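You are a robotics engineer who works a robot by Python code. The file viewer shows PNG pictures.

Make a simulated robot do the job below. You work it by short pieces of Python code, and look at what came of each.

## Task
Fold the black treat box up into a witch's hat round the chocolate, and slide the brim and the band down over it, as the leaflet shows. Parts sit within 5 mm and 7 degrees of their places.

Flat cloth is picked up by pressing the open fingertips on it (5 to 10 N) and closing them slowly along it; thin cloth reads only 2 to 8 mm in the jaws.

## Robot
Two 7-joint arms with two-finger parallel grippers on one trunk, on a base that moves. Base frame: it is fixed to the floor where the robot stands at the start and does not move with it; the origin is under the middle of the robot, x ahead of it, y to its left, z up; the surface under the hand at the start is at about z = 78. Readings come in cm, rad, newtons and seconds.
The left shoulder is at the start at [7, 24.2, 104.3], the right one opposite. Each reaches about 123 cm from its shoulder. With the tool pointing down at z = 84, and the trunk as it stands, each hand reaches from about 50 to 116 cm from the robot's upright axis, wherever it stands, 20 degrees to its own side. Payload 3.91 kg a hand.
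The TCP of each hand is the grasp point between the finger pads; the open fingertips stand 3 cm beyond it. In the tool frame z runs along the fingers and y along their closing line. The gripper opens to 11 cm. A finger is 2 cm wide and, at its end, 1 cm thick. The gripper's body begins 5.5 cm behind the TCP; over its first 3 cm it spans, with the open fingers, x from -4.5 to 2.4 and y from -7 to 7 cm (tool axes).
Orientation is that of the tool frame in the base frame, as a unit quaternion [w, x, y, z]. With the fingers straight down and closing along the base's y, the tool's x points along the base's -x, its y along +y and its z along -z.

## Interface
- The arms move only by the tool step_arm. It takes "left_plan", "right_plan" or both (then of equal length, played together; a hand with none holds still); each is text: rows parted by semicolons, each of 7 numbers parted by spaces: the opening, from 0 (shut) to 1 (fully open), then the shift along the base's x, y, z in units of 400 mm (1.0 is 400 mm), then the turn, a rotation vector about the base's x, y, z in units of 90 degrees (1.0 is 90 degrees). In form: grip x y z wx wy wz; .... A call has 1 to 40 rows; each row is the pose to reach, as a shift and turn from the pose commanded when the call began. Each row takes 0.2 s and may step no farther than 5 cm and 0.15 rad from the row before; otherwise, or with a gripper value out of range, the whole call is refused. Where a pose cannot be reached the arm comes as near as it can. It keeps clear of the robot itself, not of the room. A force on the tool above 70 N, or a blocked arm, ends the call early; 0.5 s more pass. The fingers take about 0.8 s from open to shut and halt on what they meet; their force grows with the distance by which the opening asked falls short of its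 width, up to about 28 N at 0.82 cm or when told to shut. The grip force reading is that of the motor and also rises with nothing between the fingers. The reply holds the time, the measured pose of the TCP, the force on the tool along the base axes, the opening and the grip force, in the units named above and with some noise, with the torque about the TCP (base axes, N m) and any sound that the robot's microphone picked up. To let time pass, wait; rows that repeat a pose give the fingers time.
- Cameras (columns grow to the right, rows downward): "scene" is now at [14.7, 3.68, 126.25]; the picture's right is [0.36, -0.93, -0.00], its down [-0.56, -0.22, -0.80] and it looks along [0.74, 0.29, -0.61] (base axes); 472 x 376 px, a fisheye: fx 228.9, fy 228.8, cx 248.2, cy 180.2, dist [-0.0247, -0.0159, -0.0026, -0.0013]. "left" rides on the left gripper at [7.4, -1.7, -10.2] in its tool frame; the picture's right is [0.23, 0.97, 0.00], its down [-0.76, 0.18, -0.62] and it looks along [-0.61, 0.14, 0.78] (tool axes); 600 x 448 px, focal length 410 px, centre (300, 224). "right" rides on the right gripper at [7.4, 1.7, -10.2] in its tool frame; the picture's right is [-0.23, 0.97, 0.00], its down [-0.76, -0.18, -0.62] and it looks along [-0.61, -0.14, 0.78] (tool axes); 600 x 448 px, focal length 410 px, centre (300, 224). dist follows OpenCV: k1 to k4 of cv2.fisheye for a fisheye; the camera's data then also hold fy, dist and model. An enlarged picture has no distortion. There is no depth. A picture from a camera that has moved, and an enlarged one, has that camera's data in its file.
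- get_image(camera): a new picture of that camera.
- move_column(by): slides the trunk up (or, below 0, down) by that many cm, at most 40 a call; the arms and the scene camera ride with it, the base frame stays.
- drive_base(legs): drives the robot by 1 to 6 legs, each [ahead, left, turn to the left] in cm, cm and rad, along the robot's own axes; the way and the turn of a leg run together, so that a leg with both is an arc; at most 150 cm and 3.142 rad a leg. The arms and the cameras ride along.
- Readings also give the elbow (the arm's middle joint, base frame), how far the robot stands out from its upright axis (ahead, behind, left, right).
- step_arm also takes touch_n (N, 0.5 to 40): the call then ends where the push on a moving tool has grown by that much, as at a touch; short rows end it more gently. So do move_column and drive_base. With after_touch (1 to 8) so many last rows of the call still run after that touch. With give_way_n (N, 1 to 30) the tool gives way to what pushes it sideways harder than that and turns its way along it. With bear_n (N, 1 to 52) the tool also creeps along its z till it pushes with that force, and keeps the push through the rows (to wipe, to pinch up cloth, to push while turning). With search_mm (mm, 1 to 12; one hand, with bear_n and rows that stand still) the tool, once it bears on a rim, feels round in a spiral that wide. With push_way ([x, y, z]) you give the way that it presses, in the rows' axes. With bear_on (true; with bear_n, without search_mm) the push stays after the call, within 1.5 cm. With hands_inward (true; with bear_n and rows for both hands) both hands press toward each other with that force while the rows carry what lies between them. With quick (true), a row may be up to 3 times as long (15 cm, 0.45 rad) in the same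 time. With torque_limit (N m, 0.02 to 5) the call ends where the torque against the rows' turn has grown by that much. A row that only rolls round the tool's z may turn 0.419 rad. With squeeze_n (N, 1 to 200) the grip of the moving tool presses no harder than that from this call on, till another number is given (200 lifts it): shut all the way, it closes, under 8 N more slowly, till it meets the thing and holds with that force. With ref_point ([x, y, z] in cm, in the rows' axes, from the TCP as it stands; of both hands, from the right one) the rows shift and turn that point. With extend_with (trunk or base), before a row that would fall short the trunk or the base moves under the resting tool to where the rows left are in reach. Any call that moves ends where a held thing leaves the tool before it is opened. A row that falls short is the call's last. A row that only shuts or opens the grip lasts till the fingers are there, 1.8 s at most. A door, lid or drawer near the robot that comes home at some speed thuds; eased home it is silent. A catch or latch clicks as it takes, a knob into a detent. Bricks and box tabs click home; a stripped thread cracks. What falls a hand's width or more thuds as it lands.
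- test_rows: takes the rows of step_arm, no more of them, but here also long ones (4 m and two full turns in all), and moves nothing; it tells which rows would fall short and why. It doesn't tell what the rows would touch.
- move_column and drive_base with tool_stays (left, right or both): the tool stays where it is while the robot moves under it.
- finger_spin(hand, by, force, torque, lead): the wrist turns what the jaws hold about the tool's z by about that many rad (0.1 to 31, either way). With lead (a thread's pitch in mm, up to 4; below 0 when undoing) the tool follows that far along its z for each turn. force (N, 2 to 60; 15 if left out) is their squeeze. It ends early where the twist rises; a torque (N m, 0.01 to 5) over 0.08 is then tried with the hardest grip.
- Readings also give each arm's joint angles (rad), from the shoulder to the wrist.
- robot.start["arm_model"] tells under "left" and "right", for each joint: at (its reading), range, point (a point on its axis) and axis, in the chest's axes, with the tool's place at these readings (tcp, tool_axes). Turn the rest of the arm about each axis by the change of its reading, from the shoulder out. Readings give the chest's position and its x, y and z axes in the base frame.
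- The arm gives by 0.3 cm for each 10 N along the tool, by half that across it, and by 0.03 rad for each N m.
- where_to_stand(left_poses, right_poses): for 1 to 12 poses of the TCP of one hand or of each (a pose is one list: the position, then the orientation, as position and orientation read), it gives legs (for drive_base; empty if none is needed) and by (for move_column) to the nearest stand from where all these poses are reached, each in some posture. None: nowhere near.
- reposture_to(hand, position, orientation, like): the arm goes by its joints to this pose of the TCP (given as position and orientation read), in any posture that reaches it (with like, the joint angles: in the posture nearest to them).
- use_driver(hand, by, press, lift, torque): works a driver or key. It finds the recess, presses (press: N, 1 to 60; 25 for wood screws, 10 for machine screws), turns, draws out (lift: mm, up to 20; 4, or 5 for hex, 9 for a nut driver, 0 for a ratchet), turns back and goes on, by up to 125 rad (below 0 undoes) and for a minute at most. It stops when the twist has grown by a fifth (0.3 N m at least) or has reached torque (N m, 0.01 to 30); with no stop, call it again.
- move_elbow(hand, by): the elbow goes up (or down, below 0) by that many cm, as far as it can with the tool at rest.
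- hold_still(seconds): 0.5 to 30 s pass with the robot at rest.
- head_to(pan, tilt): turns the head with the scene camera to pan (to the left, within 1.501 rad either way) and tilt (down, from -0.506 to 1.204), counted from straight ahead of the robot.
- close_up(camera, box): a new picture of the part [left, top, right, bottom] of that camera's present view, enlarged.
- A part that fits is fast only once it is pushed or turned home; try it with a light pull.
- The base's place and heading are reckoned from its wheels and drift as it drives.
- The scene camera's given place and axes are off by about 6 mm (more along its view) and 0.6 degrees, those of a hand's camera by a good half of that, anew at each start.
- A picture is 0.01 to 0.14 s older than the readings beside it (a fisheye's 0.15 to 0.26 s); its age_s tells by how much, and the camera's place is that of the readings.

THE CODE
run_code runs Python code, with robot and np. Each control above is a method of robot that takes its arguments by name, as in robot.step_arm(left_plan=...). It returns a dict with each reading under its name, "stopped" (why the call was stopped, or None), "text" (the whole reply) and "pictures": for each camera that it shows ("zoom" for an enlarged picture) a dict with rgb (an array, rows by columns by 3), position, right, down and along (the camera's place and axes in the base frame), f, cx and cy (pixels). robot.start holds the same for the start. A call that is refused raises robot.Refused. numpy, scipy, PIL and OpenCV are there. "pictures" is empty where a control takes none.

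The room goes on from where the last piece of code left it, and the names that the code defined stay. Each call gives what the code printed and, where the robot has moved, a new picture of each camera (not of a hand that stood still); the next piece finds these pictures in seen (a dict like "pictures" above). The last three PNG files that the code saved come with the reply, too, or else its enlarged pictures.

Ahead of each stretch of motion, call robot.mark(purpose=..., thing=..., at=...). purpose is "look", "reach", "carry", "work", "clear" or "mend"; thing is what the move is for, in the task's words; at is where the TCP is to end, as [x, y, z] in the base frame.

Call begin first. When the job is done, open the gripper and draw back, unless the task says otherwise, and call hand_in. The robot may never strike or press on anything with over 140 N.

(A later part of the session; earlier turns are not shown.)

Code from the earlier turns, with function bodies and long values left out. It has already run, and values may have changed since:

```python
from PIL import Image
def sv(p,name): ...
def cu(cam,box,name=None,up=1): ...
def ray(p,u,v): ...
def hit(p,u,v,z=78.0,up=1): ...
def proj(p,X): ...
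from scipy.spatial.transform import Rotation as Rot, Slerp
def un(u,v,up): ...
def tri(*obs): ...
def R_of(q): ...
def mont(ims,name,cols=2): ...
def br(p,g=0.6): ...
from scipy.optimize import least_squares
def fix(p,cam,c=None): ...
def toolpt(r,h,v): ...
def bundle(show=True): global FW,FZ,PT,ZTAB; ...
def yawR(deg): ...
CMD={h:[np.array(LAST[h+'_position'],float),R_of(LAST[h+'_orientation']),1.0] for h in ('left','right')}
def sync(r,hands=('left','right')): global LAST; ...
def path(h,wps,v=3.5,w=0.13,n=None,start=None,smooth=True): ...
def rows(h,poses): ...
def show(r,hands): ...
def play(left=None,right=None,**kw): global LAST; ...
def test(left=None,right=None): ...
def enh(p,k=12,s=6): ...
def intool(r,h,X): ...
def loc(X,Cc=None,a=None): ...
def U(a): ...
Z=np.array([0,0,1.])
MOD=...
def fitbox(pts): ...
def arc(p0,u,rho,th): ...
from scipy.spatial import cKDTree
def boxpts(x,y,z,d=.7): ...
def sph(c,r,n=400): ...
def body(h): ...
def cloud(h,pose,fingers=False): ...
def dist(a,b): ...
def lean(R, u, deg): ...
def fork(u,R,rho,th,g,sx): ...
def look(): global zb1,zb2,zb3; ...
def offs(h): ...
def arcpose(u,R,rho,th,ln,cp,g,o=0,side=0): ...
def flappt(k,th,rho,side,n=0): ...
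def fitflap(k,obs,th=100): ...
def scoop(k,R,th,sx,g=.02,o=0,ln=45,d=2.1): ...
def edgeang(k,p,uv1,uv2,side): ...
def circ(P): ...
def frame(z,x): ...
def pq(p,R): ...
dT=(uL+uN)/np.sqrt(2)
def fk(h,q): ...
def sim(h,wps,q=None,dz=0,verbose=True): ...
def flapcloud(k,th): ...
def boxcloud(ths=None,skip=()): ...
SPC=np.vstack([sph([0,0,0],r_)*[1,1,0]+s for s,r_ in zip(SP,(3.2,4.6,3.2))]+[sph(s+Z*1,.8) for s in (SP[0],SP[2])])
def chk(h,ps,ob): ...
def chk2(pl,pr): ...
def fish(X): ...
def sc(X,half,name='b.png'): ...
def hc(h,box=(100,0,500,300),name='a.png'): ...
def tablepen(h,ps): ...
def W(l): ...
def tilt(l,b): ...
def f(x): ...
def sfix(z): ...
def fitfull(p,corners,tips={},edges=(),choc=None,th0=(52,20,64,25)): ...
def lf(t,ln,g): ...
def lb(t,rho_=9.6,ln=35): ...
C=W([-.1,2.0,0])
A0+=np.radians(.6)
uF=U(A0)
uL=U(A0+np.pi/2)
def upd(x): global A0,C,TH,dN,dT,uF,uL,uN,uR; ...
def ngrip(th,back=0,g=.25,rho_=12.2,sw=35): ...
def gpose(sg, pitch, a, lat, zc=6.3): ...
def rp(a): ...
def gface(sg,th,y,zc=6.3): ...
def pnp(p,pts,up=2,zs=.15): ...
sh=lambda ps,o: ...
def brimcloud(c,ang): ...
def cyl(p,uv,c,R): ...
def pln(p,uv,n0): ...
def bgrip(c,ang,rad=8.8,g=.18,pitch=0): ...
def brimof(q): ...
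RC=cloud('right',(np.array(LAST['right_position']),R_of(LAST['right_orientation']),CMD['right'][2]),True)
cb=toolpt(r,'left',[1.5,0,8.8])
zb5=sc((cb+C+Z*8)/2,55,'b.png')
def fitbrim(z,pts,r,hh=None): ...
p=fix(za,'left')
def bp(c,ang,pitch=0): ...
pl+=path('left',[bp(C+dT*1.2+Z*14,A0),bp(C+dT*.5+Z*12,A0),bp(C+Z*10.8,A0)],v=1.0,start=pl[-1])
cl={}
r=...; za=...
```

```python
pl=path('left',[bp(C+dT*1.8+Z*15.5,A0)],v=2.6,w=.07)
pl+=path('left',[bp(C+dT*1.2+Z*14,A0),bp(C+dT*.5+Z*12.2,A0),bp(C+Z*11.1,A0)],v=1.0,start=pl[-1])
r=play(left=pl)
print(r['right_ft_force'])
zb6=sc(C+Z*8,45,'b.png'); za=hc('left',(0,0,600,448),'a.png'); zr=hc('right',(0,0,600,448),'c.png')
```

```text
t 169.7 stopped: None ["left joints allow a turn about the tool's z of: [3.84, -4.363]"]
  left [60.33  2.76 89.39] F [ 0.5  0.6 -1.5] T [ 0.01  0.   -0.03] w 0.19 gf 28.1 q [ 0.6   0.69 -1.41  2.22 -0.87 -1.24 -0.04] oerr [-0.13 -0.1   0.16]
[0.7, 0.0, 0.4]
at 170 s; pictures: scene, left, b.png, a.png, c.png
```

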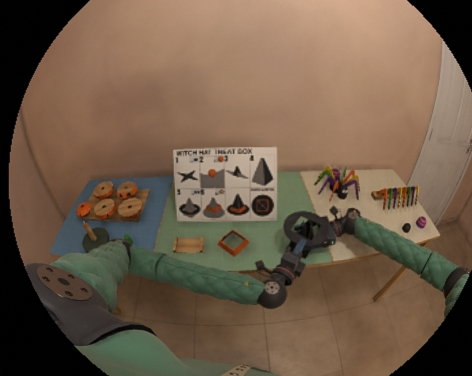

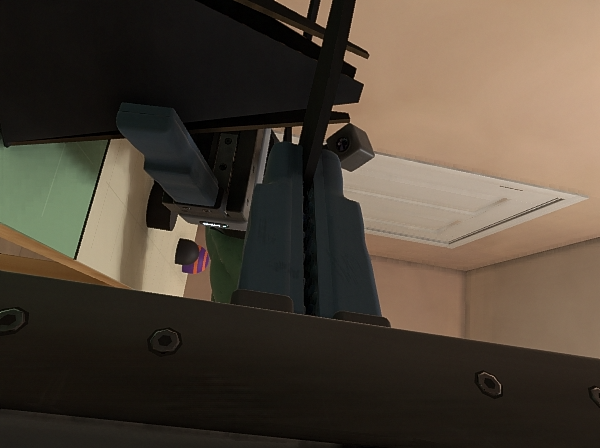

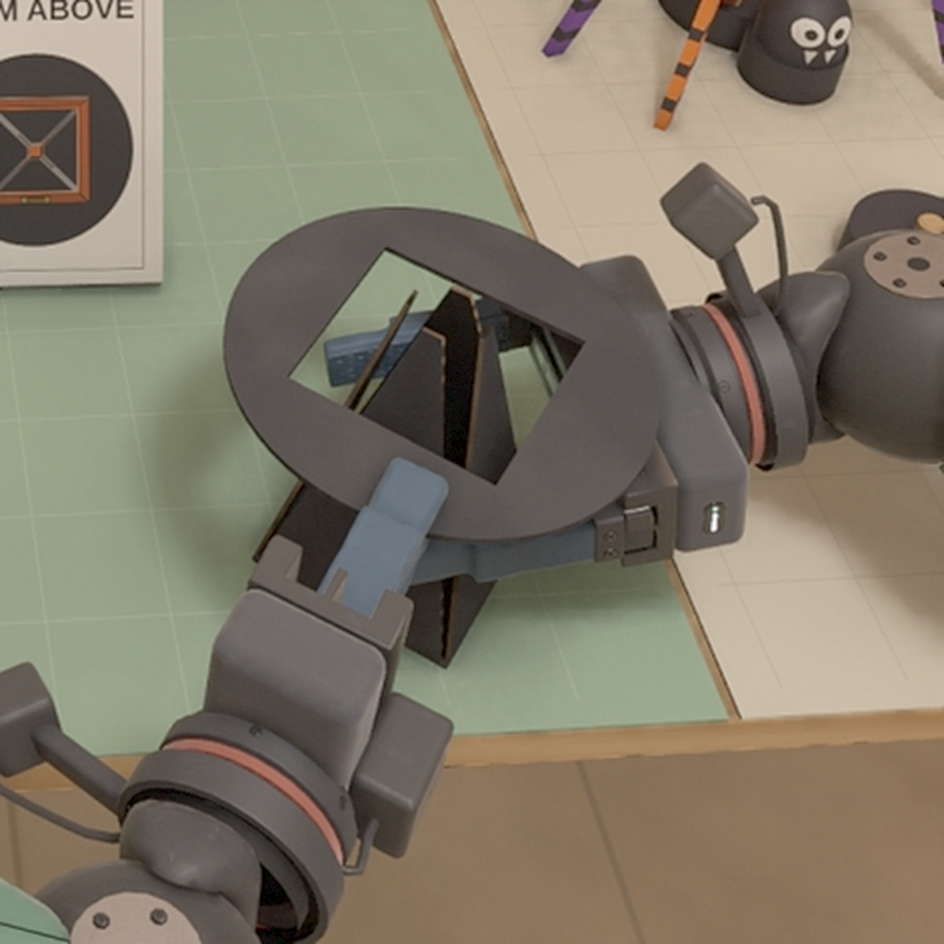

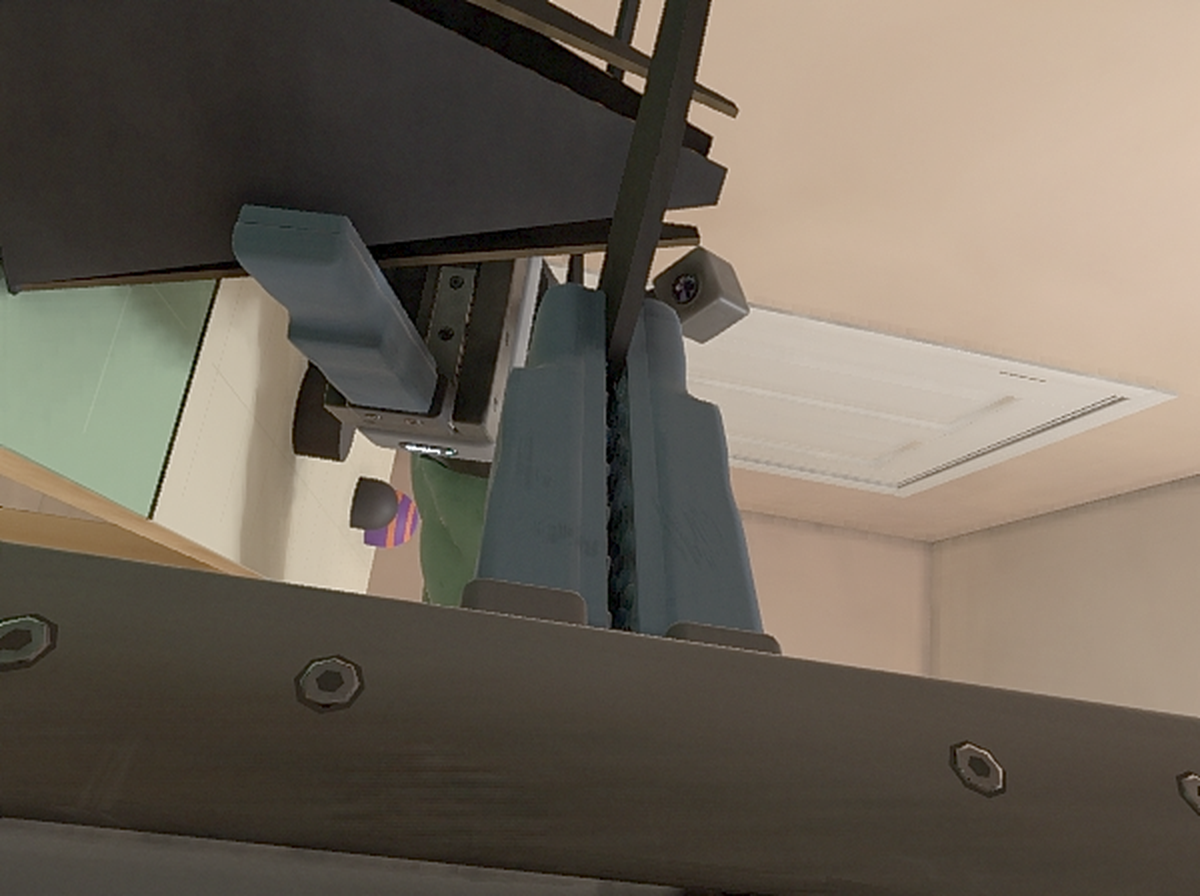

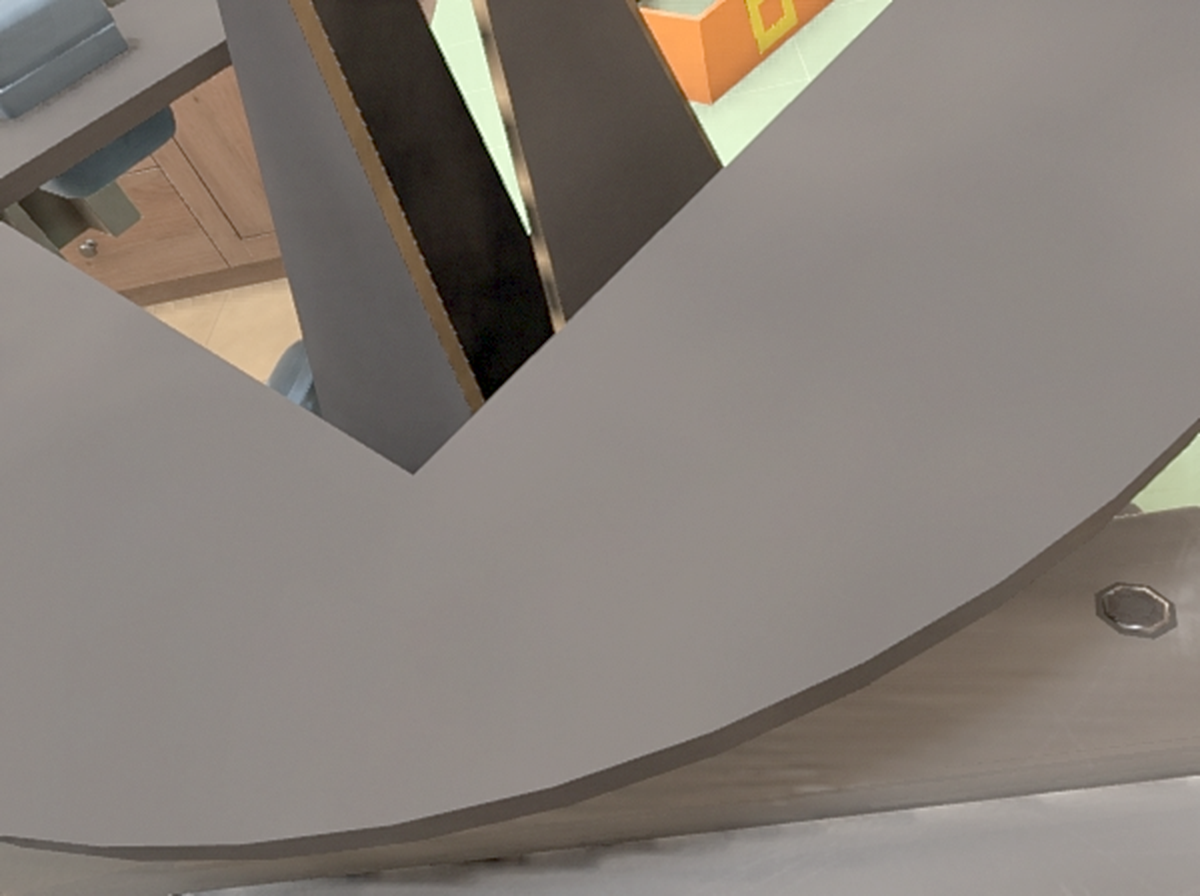

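```python
xb=fitbrim(zb6,{'FL':(385,247),'FR':(586,342),'NR':(496,485),'NL':(288,379)},r)
pR,RR,gR=CMD['right']
tipR=pR+RR.apply([1,0,3]); dR=RR.apply([0,0,1]); dR[2]=0; dR/=np.linalg.norm(dR); print('upper tip',tipR-C,(tipR-C)@dR,(tipR-C)@np.cross(Z,dR),np.degrees(np.arctan2(dR[1],dR[0])),np.degrees(np.arctan2(dT[1],dT[0])))
def rw(back,pitch,dz=0,g=1):
    pt=np.radians(pitch); Rg=frame(dR*np.cos(pt)-Z*np.sin(pt),Z); return (tipR-dR*back+Z*dz-Rg.apply([1,0,3]),Rg,g)
BR=brimof((np.array(r['left_position']),R_of(r['left_orientation'])))
pw=[rw(0,11.5),rw(1,12),rw(2,13),rw(3,15),rw(4,18),rw(6,22),rw(8,26,.5),rw(10,30,1.5),rw(12,36,4),rw(13,42,8)]
for nm,ob in (('brim',BR),('spc',SPC),('box',boxcloud([91]*4))): print(nm,chk('right',pw,ob))
print(tablepen('right',pw),chk2([tuple(CMD['left'])],pw))
q=sim('right',[('w%d'%i,w[0],w[1]) for i,w in enumerate(pw)])
```

```text
centre [69.11  2.42 89.53] roll,pitch,yaw [ -0.58  -0.07 -15.7 ] half 4.131313324039671 res 0.42173620700458514 | in tool [1.43 0.13 8.67] yaw-tool -4.106047071483355 | box frame [-0.06 -0.17 11.33] -0.5503370698235326
upper tip [-0.91  2.06  6.63] 2.254328286083152 -0.082649773462321 116.01360328373936 119.85220091795838
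brim [1.1 1.2 1.2 1.2 1.4 3.  3.4 3.3 3.1 5.2]
spc [ 2.6  2.4  2.3  2.4  3.1  4.   5.7  6.4  8.7 13. ]
box [0.5 0.6 0.7 0.6 1.  2.3 3.8 5.2 7.  8.2]
[ 3.1  3.2  3.4  3.7  4.2  4.9  5.5  6.6  9.2 13.3] [ 3.   3.3  3.7  4.1  4.7  6.2  7.8  9.4 11.2 12.5]
w0         [ 0.99  0.6  -1.44  1.51 -0.58  1.06 -1.72] elbow [ 46.6  -51.86 101.09] err 0.000 min6 1.06
w1         [ 1.    0.61 -1.44  1.51 -0.58  1.07 -1.72] elbow [ 46.54 -52.26 101.43] err 0.000 min6 1.07
w2         [ 1.01  0.62 -1.45  1.5  -0.59  1.08 -1.72] elbow [ 46.54 -52.7  101.94] err 0.000 min6 1.08
w3         [ 1.02  0.63 -1.46  1.5  -0.61  1.08 -1.7 ] elbow [ 46.69 -53.22 102.79] err 0.000 min6 1.08
w4         [ 1.05  0.64 -1.48  1.51 -0.64  1.07 -1.68] elbow [ 46.96 -53.8  103.99] err 0.000 min6 1.07
w5         [ 1.09  0.66 -1.51  1.52 -0.68  1.08 -1.65] elbow [ 47.19 -54.7  105.65] err 0.000 min6 1.08
w6         [ 1.13  0.68 -1.53  1.53 -0.73  1.08 -1.62] elbow [ 47.39 -55.63 107.5 ] err 0.000 min6 1.08
w7         [ 1.17  0.7  -1.55  1.54 -0.77  1.09 -1.58] elbow [ 47.56 -56.57 109.52] err 0.000 min6 1.09
w8         [ 1.25  0.73 -1.59  1.58 -0.84  1.1  -1.51] elbow [ 47.9  -57.7  112.85] err 0.000 min6 1.09
w9         [ 1.35  0.75 -1.62  1.63 -0.91  1.11 -1.41] elbow [ 48.32 -58.53 116.72] err 0.000 min6 1.10
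at 170 s; pictures: none, as the robot has not moved
```

```python
robot.mark(purpose='clear',thing='treat box',at=list(map(float,rw(12,36,4)[0])))
pr=[(pR,RR,g) for g in np.linspace(gR,1,8)[1:]]+[rw(0,11.5)]
pr+=[rw(.7,12),rw(1.8,13),rw(3,15),rw(4.4,18.5),rw(6,22),rw(8,26,.5),rw(9.8,30,1.5),rw(11.2,33.5,2.8),rw(12,36,4)]
r=play(right=pr)
zb7=sc(C+Z*8,45,'b.png'); zr=hc('right',(0,0,600,448),'c.png'); za=hc('left',(0,0,600,448),'a.png')
```

```text
t 174.4 stopped: None ["right joints allow a turn about the tool's z of: [5.061, -1.571]"]
  right [74.9  -8.93 89.67] F [-0.1  0.1 -0.7] T [ 0.01 -0.02 -0.01] w 11.05 gf 0.0 q [ 1.26  0.74 -1.59  1.6  -0.85  1.08 -1.5 ] oerr [-0.03 -0.43 -0.55]
at 174 s; pictures: scene, right, b.png, c.png, a.png
```

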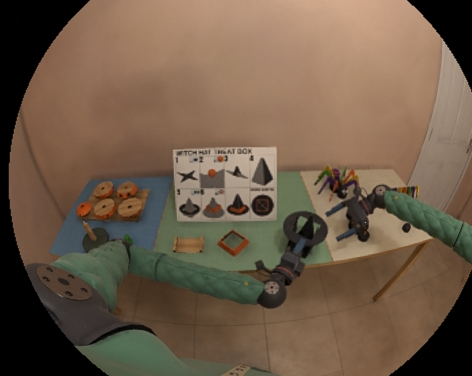

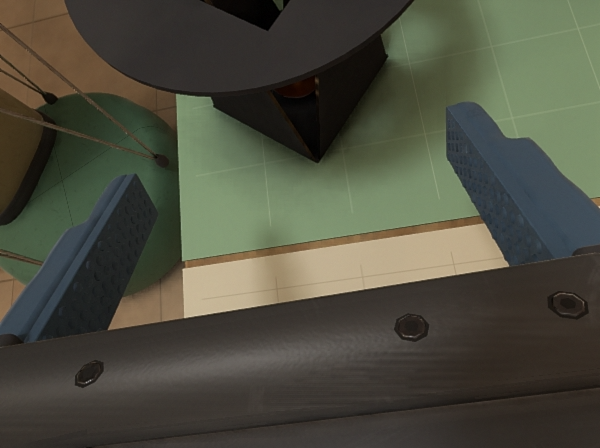

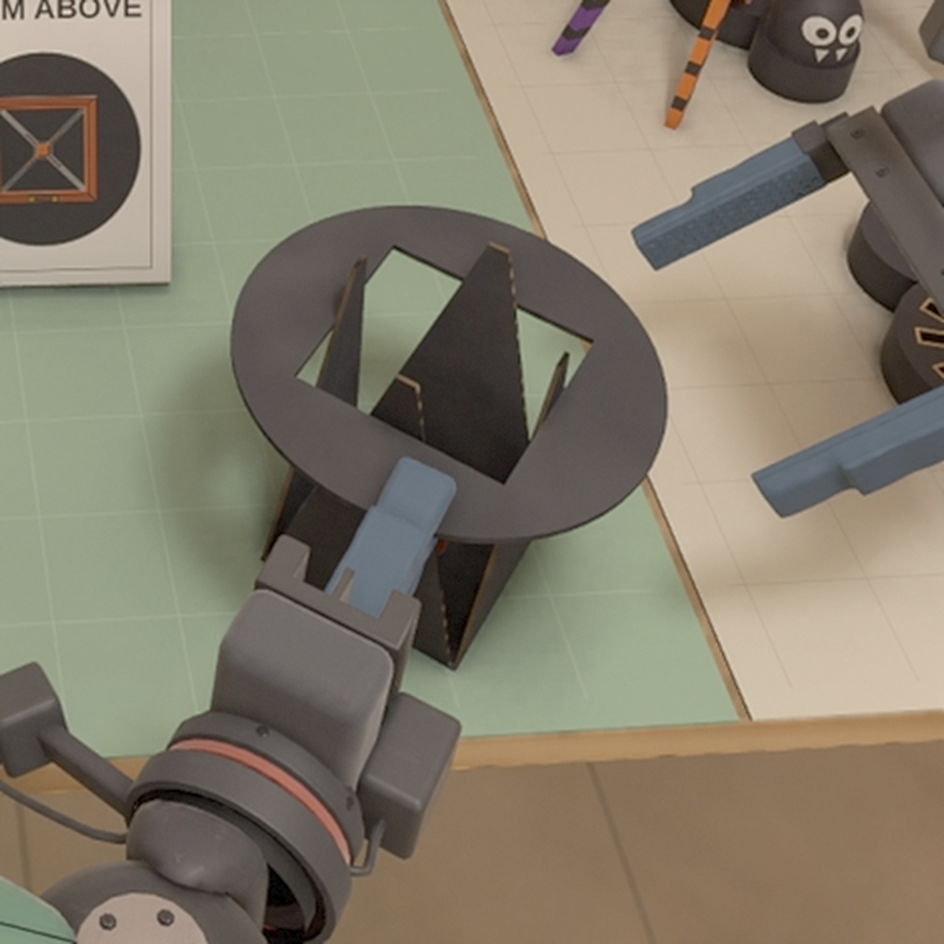

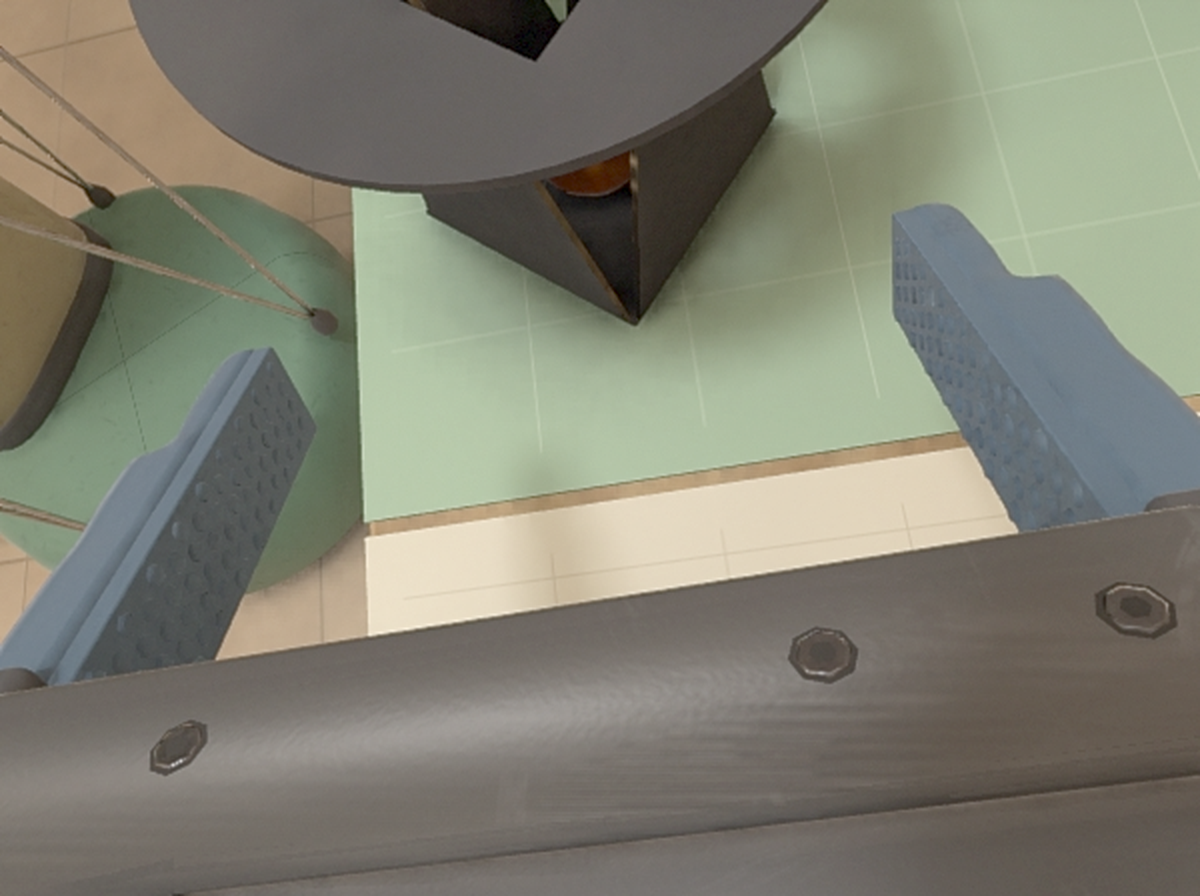

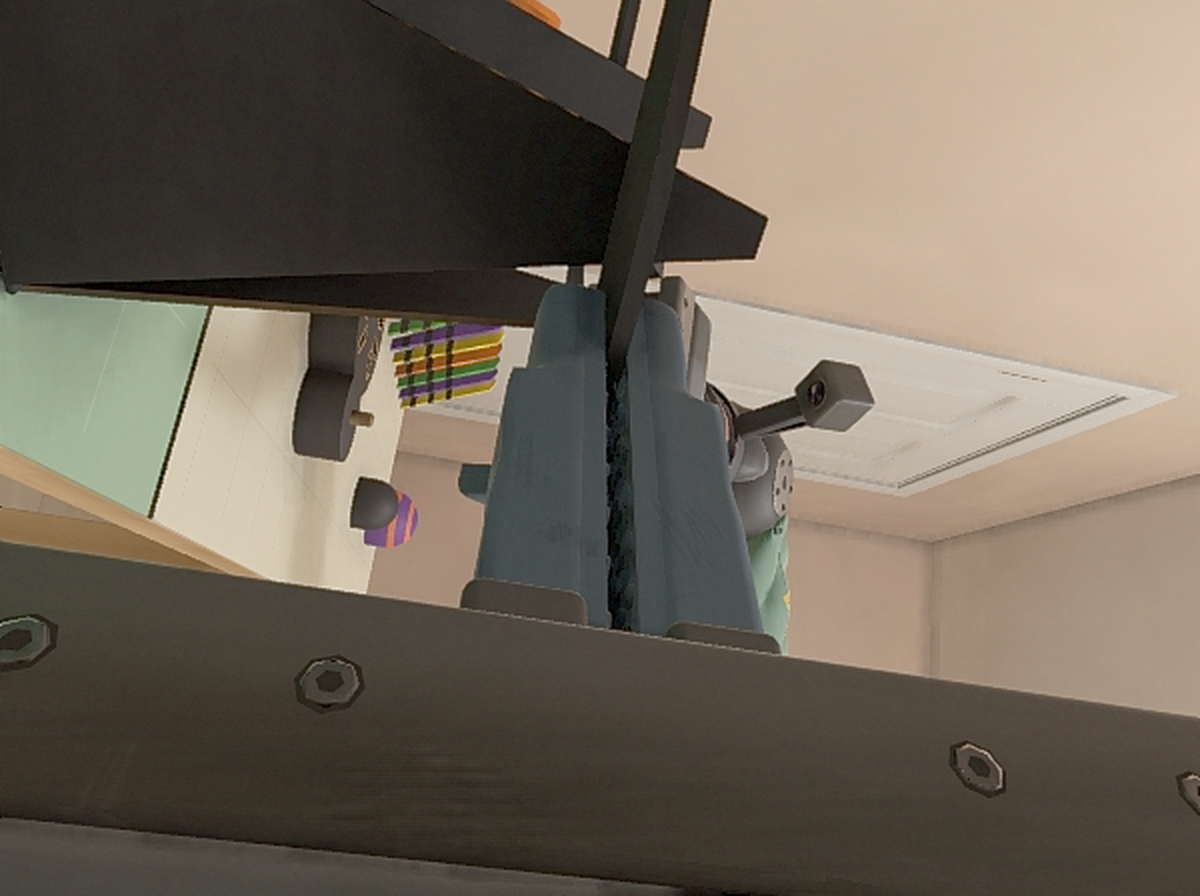

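```python
p=fix(zr,'right')
for k,uv in (('NR',(427,212)),('FR',(636,323)),('FL',(774,113))): print(k,loc(hit(p,*uv,C[2]-.1,2)))
print('hole FR',loc(hit(p,536,60,xb[2],2)))
z2=hc('right',(200,30,400,180),'a.png')
p2=fix(z2,'right')
from PIL import ImageDraw
im=Image.open('a.png').convert('RGB'); d=ImageDraw.Draw(im)
cc=C+Z*1.58; v=cc-p2['position']; v/=np.linalg.norm(v); e1=np.cross(v,Z); e1/=np.linalg.norm(e1); e2=np.cross(v,e1)
for t in np.linspace(0,2*np.pi,40):
    u=(np.array(proj(p2,cc+2*(e1*np.cos(t)+e2*np.sin(t))))+.5)*2; d.ellipse([u[0]-1.5,u[1]-1.5,u[0]+1.5,u[1]+1.5],fill='cyan')
for k in ('cFL','cFR','cNR'):
    u=(np.array(proj(p2,W([*MOD[k],0])))+.5)*2; d.ellipse([u[0]-2,u[1]-2,u[0]+2,u[1]+2],fill='red')
im.save('a.png')
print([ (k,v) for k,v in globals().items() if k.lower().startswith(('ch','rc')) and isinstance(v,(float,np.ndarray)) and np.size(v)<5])
```

```text
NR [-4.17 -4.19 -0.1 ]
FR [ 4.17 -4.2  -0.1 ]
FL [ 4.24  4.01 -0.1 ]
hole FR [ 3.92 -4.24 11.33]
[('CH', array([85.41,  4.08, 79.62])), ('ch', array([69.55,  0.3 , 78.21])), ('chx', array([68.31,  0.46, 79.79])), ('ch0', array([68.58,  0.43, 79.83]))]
at 174 s; pictures: a.png
```

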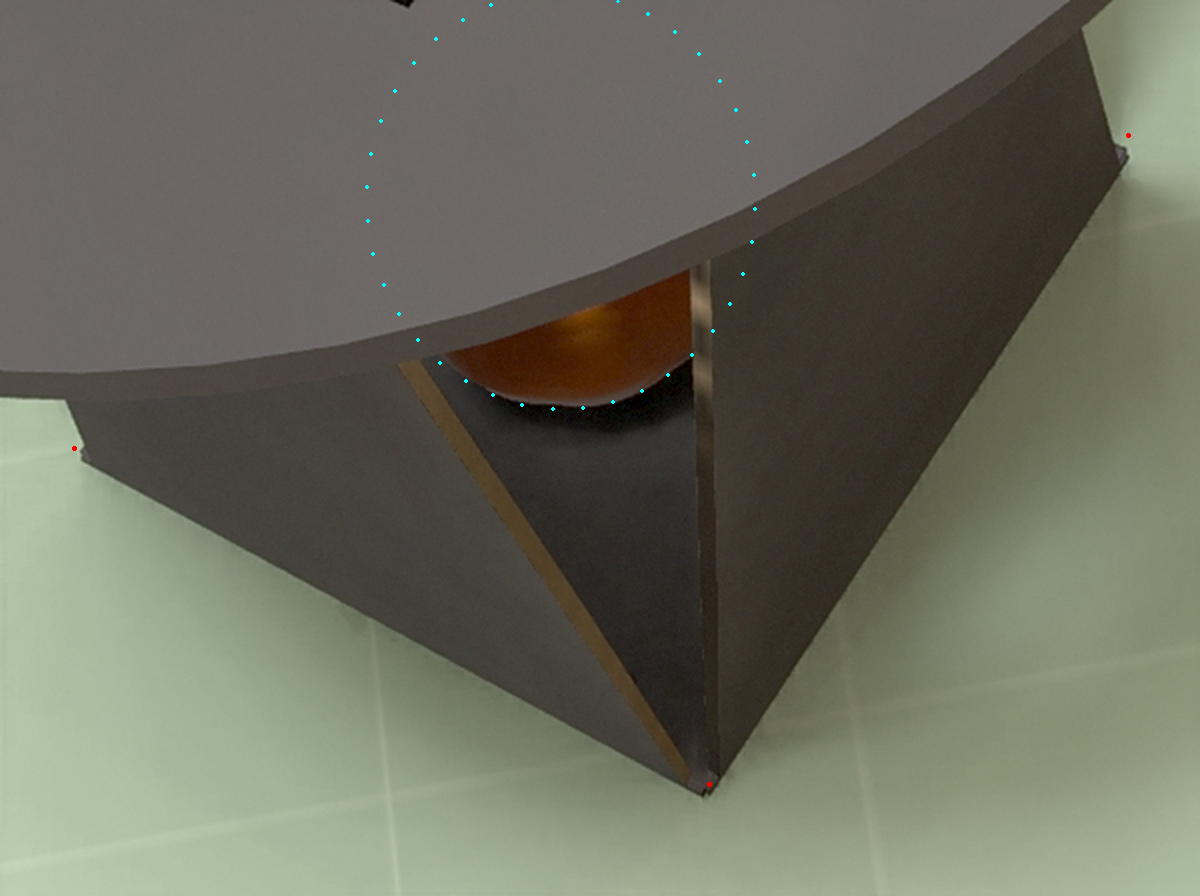

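```python
cB=C+uF*.12+uL*.1; aB=A0+np.radians(.5)
robot.mark(purpose='work',thing='brim',at=list(map(float,bp(cB+Z*2,aB)[0])))
pl=[bp(cB+Z*h,aB) for h in (10.6,9.7,8.7,7.7,6.7,5.8,5,4.4,4.0)]
r=play(left=pl)
zb7=sc(C+Z*6,45,'b.png'); zr=hc('right',(0,0,600,448),'c.png'); za=hc('left',(0,0,600,448),'a.png')
```

```text
t 176.7 stopped: None ["left joints allow a turn about the tool's z of: [3.665, -4.189]"]
  left [60.54  2.74 82.31] F [ 0.2 -0.7  0.7] T [-0.01 -0.01 -0.03] w 0.19 gf 28.4 q [ 0.55  0.67 -1.44  2.1  -0.98 -1.21  0.07] oerr [-0.07 -0.17  0.17]
at 177 s; pictures: scene, left, b.png, c.png, a.png
```

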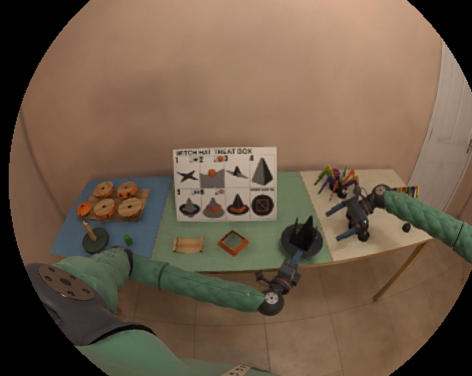

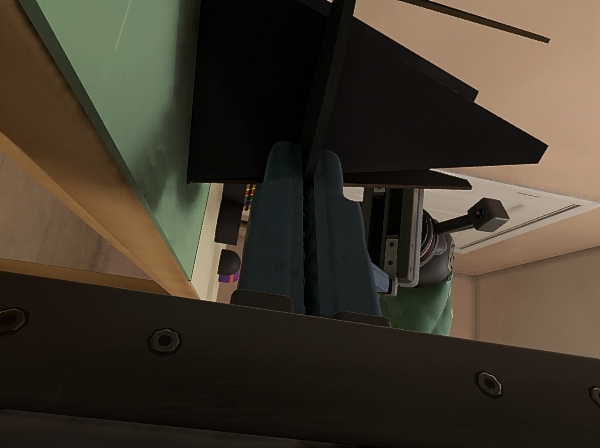

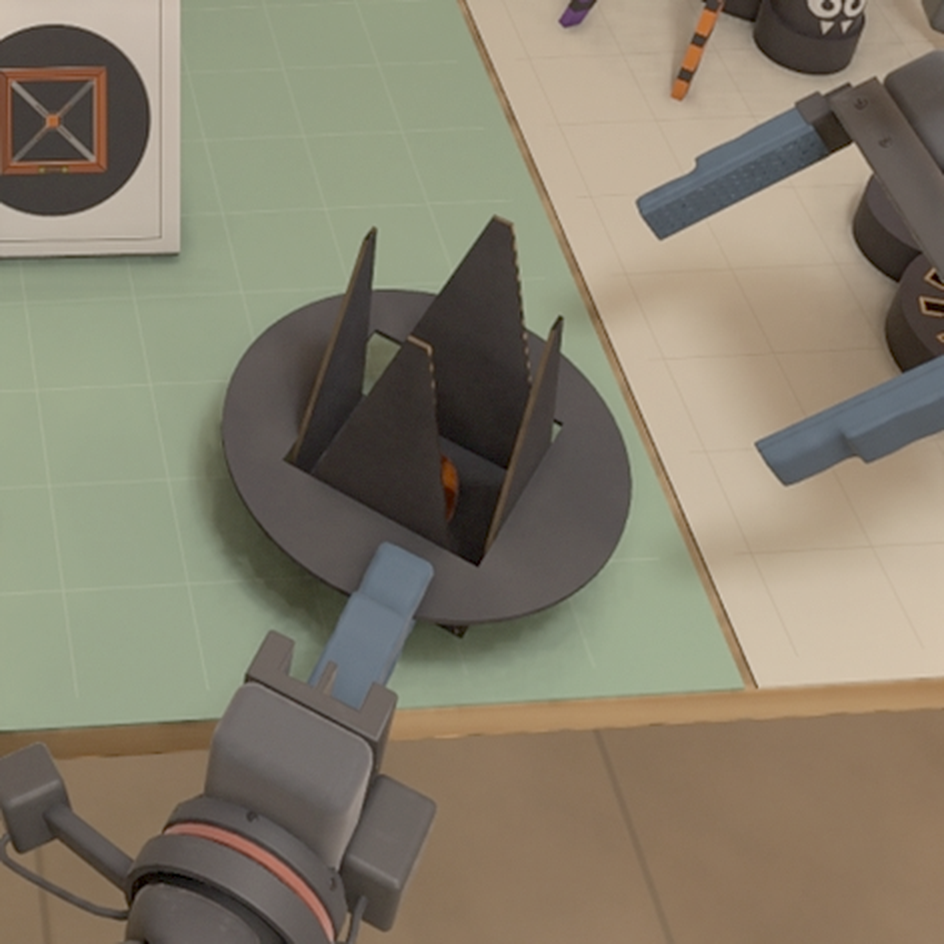

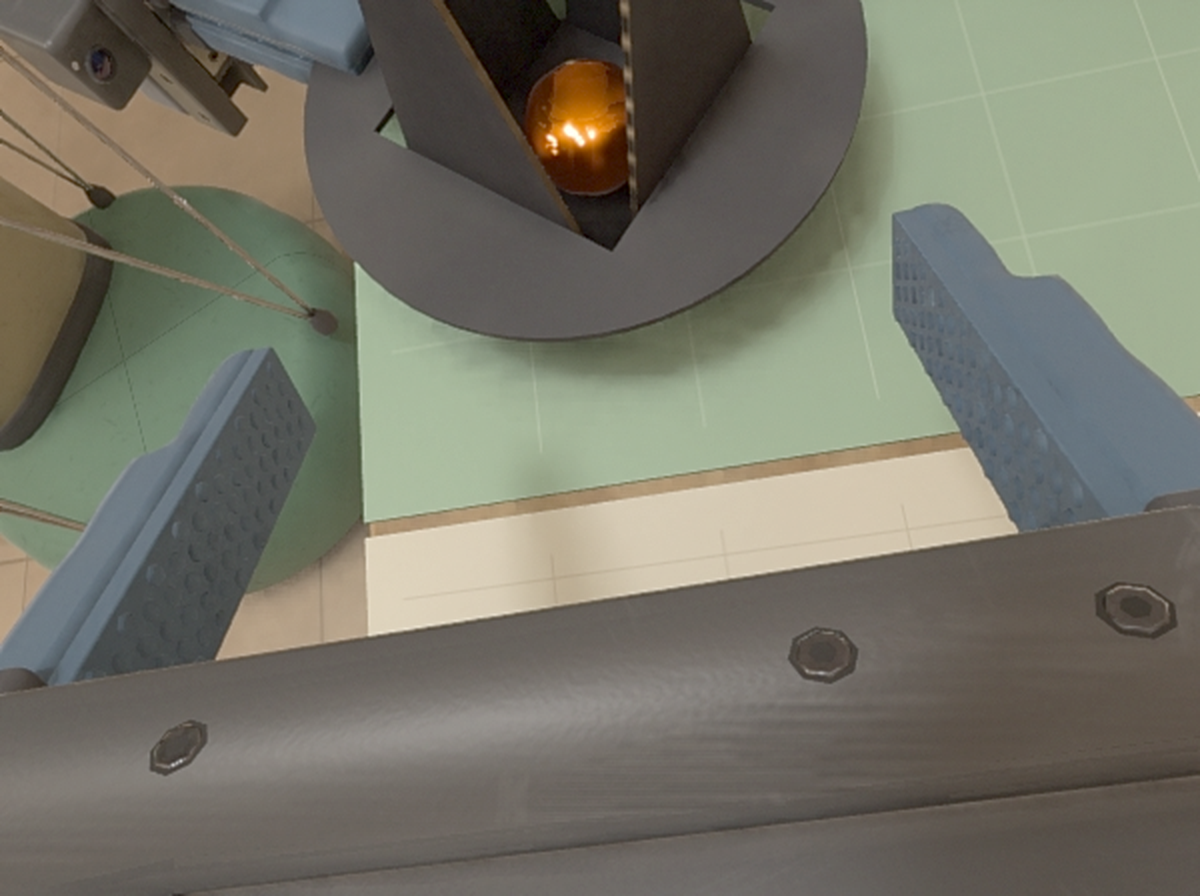

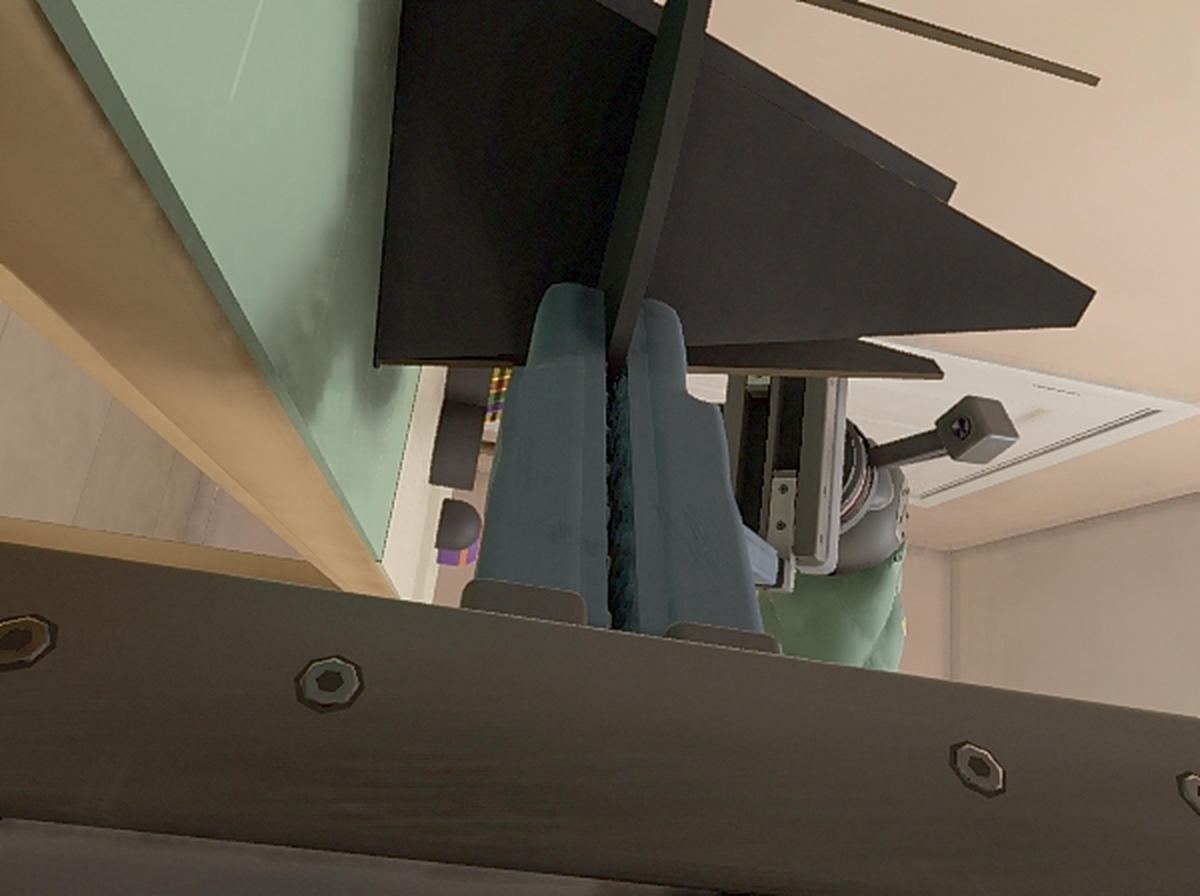

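```python
xb=fitbrim(zb7,{'FL':(374,330),'FR':(563,422),'NR':(480,566),'NL':(284,460)},r)
x=fitfull(sfix(zb7),{'cNR':(461,636)},{0:(503,220),1:(371,233),2:(420,342),3:(558,321)},th0=(91,)*4)
p=sfix(zb7)
for k,uv in {0:(503,220),1:(371,233),2:(420,342),3:(558,321)}.items(): print(k,loc(hit(p,*uv,C[2]+14,2)))
pa=fix(za,'left')
print('choc',loc(hit(fix(zr,'right'),590,128,C[2]+1.58,2)))
```

```text
centre [69.44  2.54 82.39] roll,pitch,yaw [ -0.04   0.68 -14.71] half 4.1416811718409825 res 0.26378735961620237 | in tool [1.51 0.05 8.78] yaw-tool -3.637002755274679 | box frame [0.23 0.03 4.18] 0.4373848285750146
pos [0.04 0.02 0.04] rot [0.23 0.34 0.18] flaps [92.53 91.77 91.48 92.36] choc [0. 0.] res 0.20470824793665088
0 [ 3.62 -0.05 14.  ]
1 [ 0.05  3.72 14.  ]
2 [-3.74 -0.05 14.  ]
3 [ 0.09 -3.67 14.  ]
choc [0.06 0.08 1.58]
at 177 s; pictures: none, as the robot has not moved
```

```python
cB=C+uF*.05+uL*.1; aB=A0+np.radians(.3)
r=play(left=[bp(cB+Z*h,aB) for h in (3.55,3.1,2.7,2.4,2.15)],touch_n=8)
CMD['left'][2]=0
zb7=sc(C+Z*6,45,'b.png'); zr=hc('right',(0,0,600,448),'c.png'); za=hc('left',(0,0,600,448),'a.png')
def strad(c,ang,pitch,h,fwd=0,g=1):
    # lower fingertip edge at height h above c, fwd past the centre; camera on top
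    d=U(ang); pt=np.radians(pitch); Rg=frame(d*np.cos(pt)-Z*np.sin(pt),Z); return (np.array(c)+d*fwd+Z*h-Rg.apply([-1,0,3]),Rg,g)
for dy in (0,8):
  for pit in (24,28,32):
    a=A0+np.pi/2+np.radians(dy)
    ps=[strad(C,a,pit,5,-7),strad(C,a,pit,3.2,0),strad(C,a,pit,.8,0)]
    print(dy,pit,'box',chk('right',ps,boxcloud([94]*4)),'spc',chk('right',ps,SPC),'tab',tablepen('right',ps))
    q=sim('right',[('w%d'%i,w[0],w[1]) for i,w in enumerate(ps)])
```

```text
t 178.1 stopped: None ["left joints allow a turn about the tool's z of: [3.665, -4.189]"]
  left [60.45  2.78 80.52] F [ 0.3 -0.3  1.1] T [ 0.   -0.09 -0.01] w 0.19 gf 27.8 q [ 0.53  0.67 -1.44  2.07 -1.01 -1.2   0.1 ] oerr [-0.14 -0.22  0.2 ]
0 24 box [4.  1.5 1.4] spc [7.7 9.1 8.6] tab [5.2 3.4 1. ]
w0         [ 1.17  0.9  -1.74  1.96 -1.01  0.16 -1.06] elbow [ 40.56 -64.58 111.07] err 0.000 min6 0.16
w1         [ 1.24  0.75 -1.85  1.88 -1.02  0.06 -0.98] elbow [ 46.56 -58.8  111.41] err 0.000 min6 0.06
w2         [ 1.16  0.74 -1.8   1.85 -1.03  0.08 -1.02] elbow [ 45.6  -58.57 108.63] err 0.000 min6 0.07
0 28 box [3.9 1.5 1.4] spc [8.1 9.6 8.9] tab [5.2 3.4 1. ]
w0         [ 1.32  0.87 -1.91  1.97 -1.17  0.12 -0.83] elbow [ 43.19 -63.68 115.38] err 0.000 min6 0.12
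w1         [ 1.41  0.69 -2.05  1.89 -1.17 -0.01 -0.73] elbow [ 49.95 -56.74 117.51] err 0.000 min6 0.01
w2         [ 1.34  0.7  -2.    1.86 -1.19  0.01 -0.76] elbow [ 49.15 -56.84 114.47] err 0.000 min6 0.00
0 32 box [3.8 1.5 1.4] spc [ 8.5 10.1  9.2] tab [5.2 3.4 1. ]
w0         [ 1.47  0.82 -2.07  1.98 -1.37  0.08 -0.55] elbow [ 45.95 -62.03 120.22] err 0.000 min6 0.08
w1         [ 1.63  0.57 -2.32  1.9  -1.28 -0.14 -0.46] elbow [ 54.07 -51.76 126.2 ] err 0.000 min6 0.02
w2         [ 1.58  0.57 -2.3   1.87 -1.32 -0.15 -0.45] elbow [ 54.07 -51.66 123.91] err 0.000 min6 0.15
8 24 box [3.9 1.2 1. ] spc [5.9 8.4 7.8] tab [5.2 3.4 1. ]
w0         [ 1.08  0.88 -1.6   1.88 -0.87  0.38 -1.27] elbow [ 39.94 -63.93 108.27] err 0.000 min6 0.38
w1         [ 1.11  0.75 -1.67  1.82 -0.92  0.3  -1.19] elbow [ 44.61 -58.93 107.22] err 0.000 min6 0.30
w2         [ 1.06  0.74 -1.64  1.79 -0.91  0.31 -1.24] elbow [ 44.01 -58.44 105.27] err 0.000 min6 0.31
8 28 box [3.8 1.3 1. ] spc [6.5 8.9 8.2] tab [5.2 3.4 1. ]
w0         [ 1.16  0.87 -1.68  1.89 -0.98  0.37 -1.12] elbow [ 41.49 -63.67 110.78] err 0.000 min6 0.37
w1         [ 1.2   0.74 -1.76  1.84 -1.04  0.28 -1.03] elbow [ 46.41 -58.42 110.2 ] err 0.000 min6 0.28
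w2         [ 1.15  0.73 -1.74  1.81 -1.03  0.29 -1.08] elbow [ 45.9 -58.  108.2] err 0.000 min6 0.28
8 32 box [3.7 1.3 1.1] spc [7.1 9.6 8.6] tab [5.2 3.4 1. ]
w0         [ 1.25  0.86 -1.77  1.9  -1.1   0.36 -0.97] elbow [ 43.02 -63.19 113.25] err 0.000 min6 0.36
w1         [ 1.29  0.72 -1.85  1.85 -1.17  0.27 -0.86] elbow [ 48.1  -57.65 113.09] err 0.000 min6 0.27
w2         [ 1.24  0.71 -1.83  1.82 -1.16  0.28 -0.9 ] elbow [ 47.72 -57.28 111.12] err 0.000 min6 0.27
at 178 s; pictures: scene, left, b.png, c.png, a.png
```

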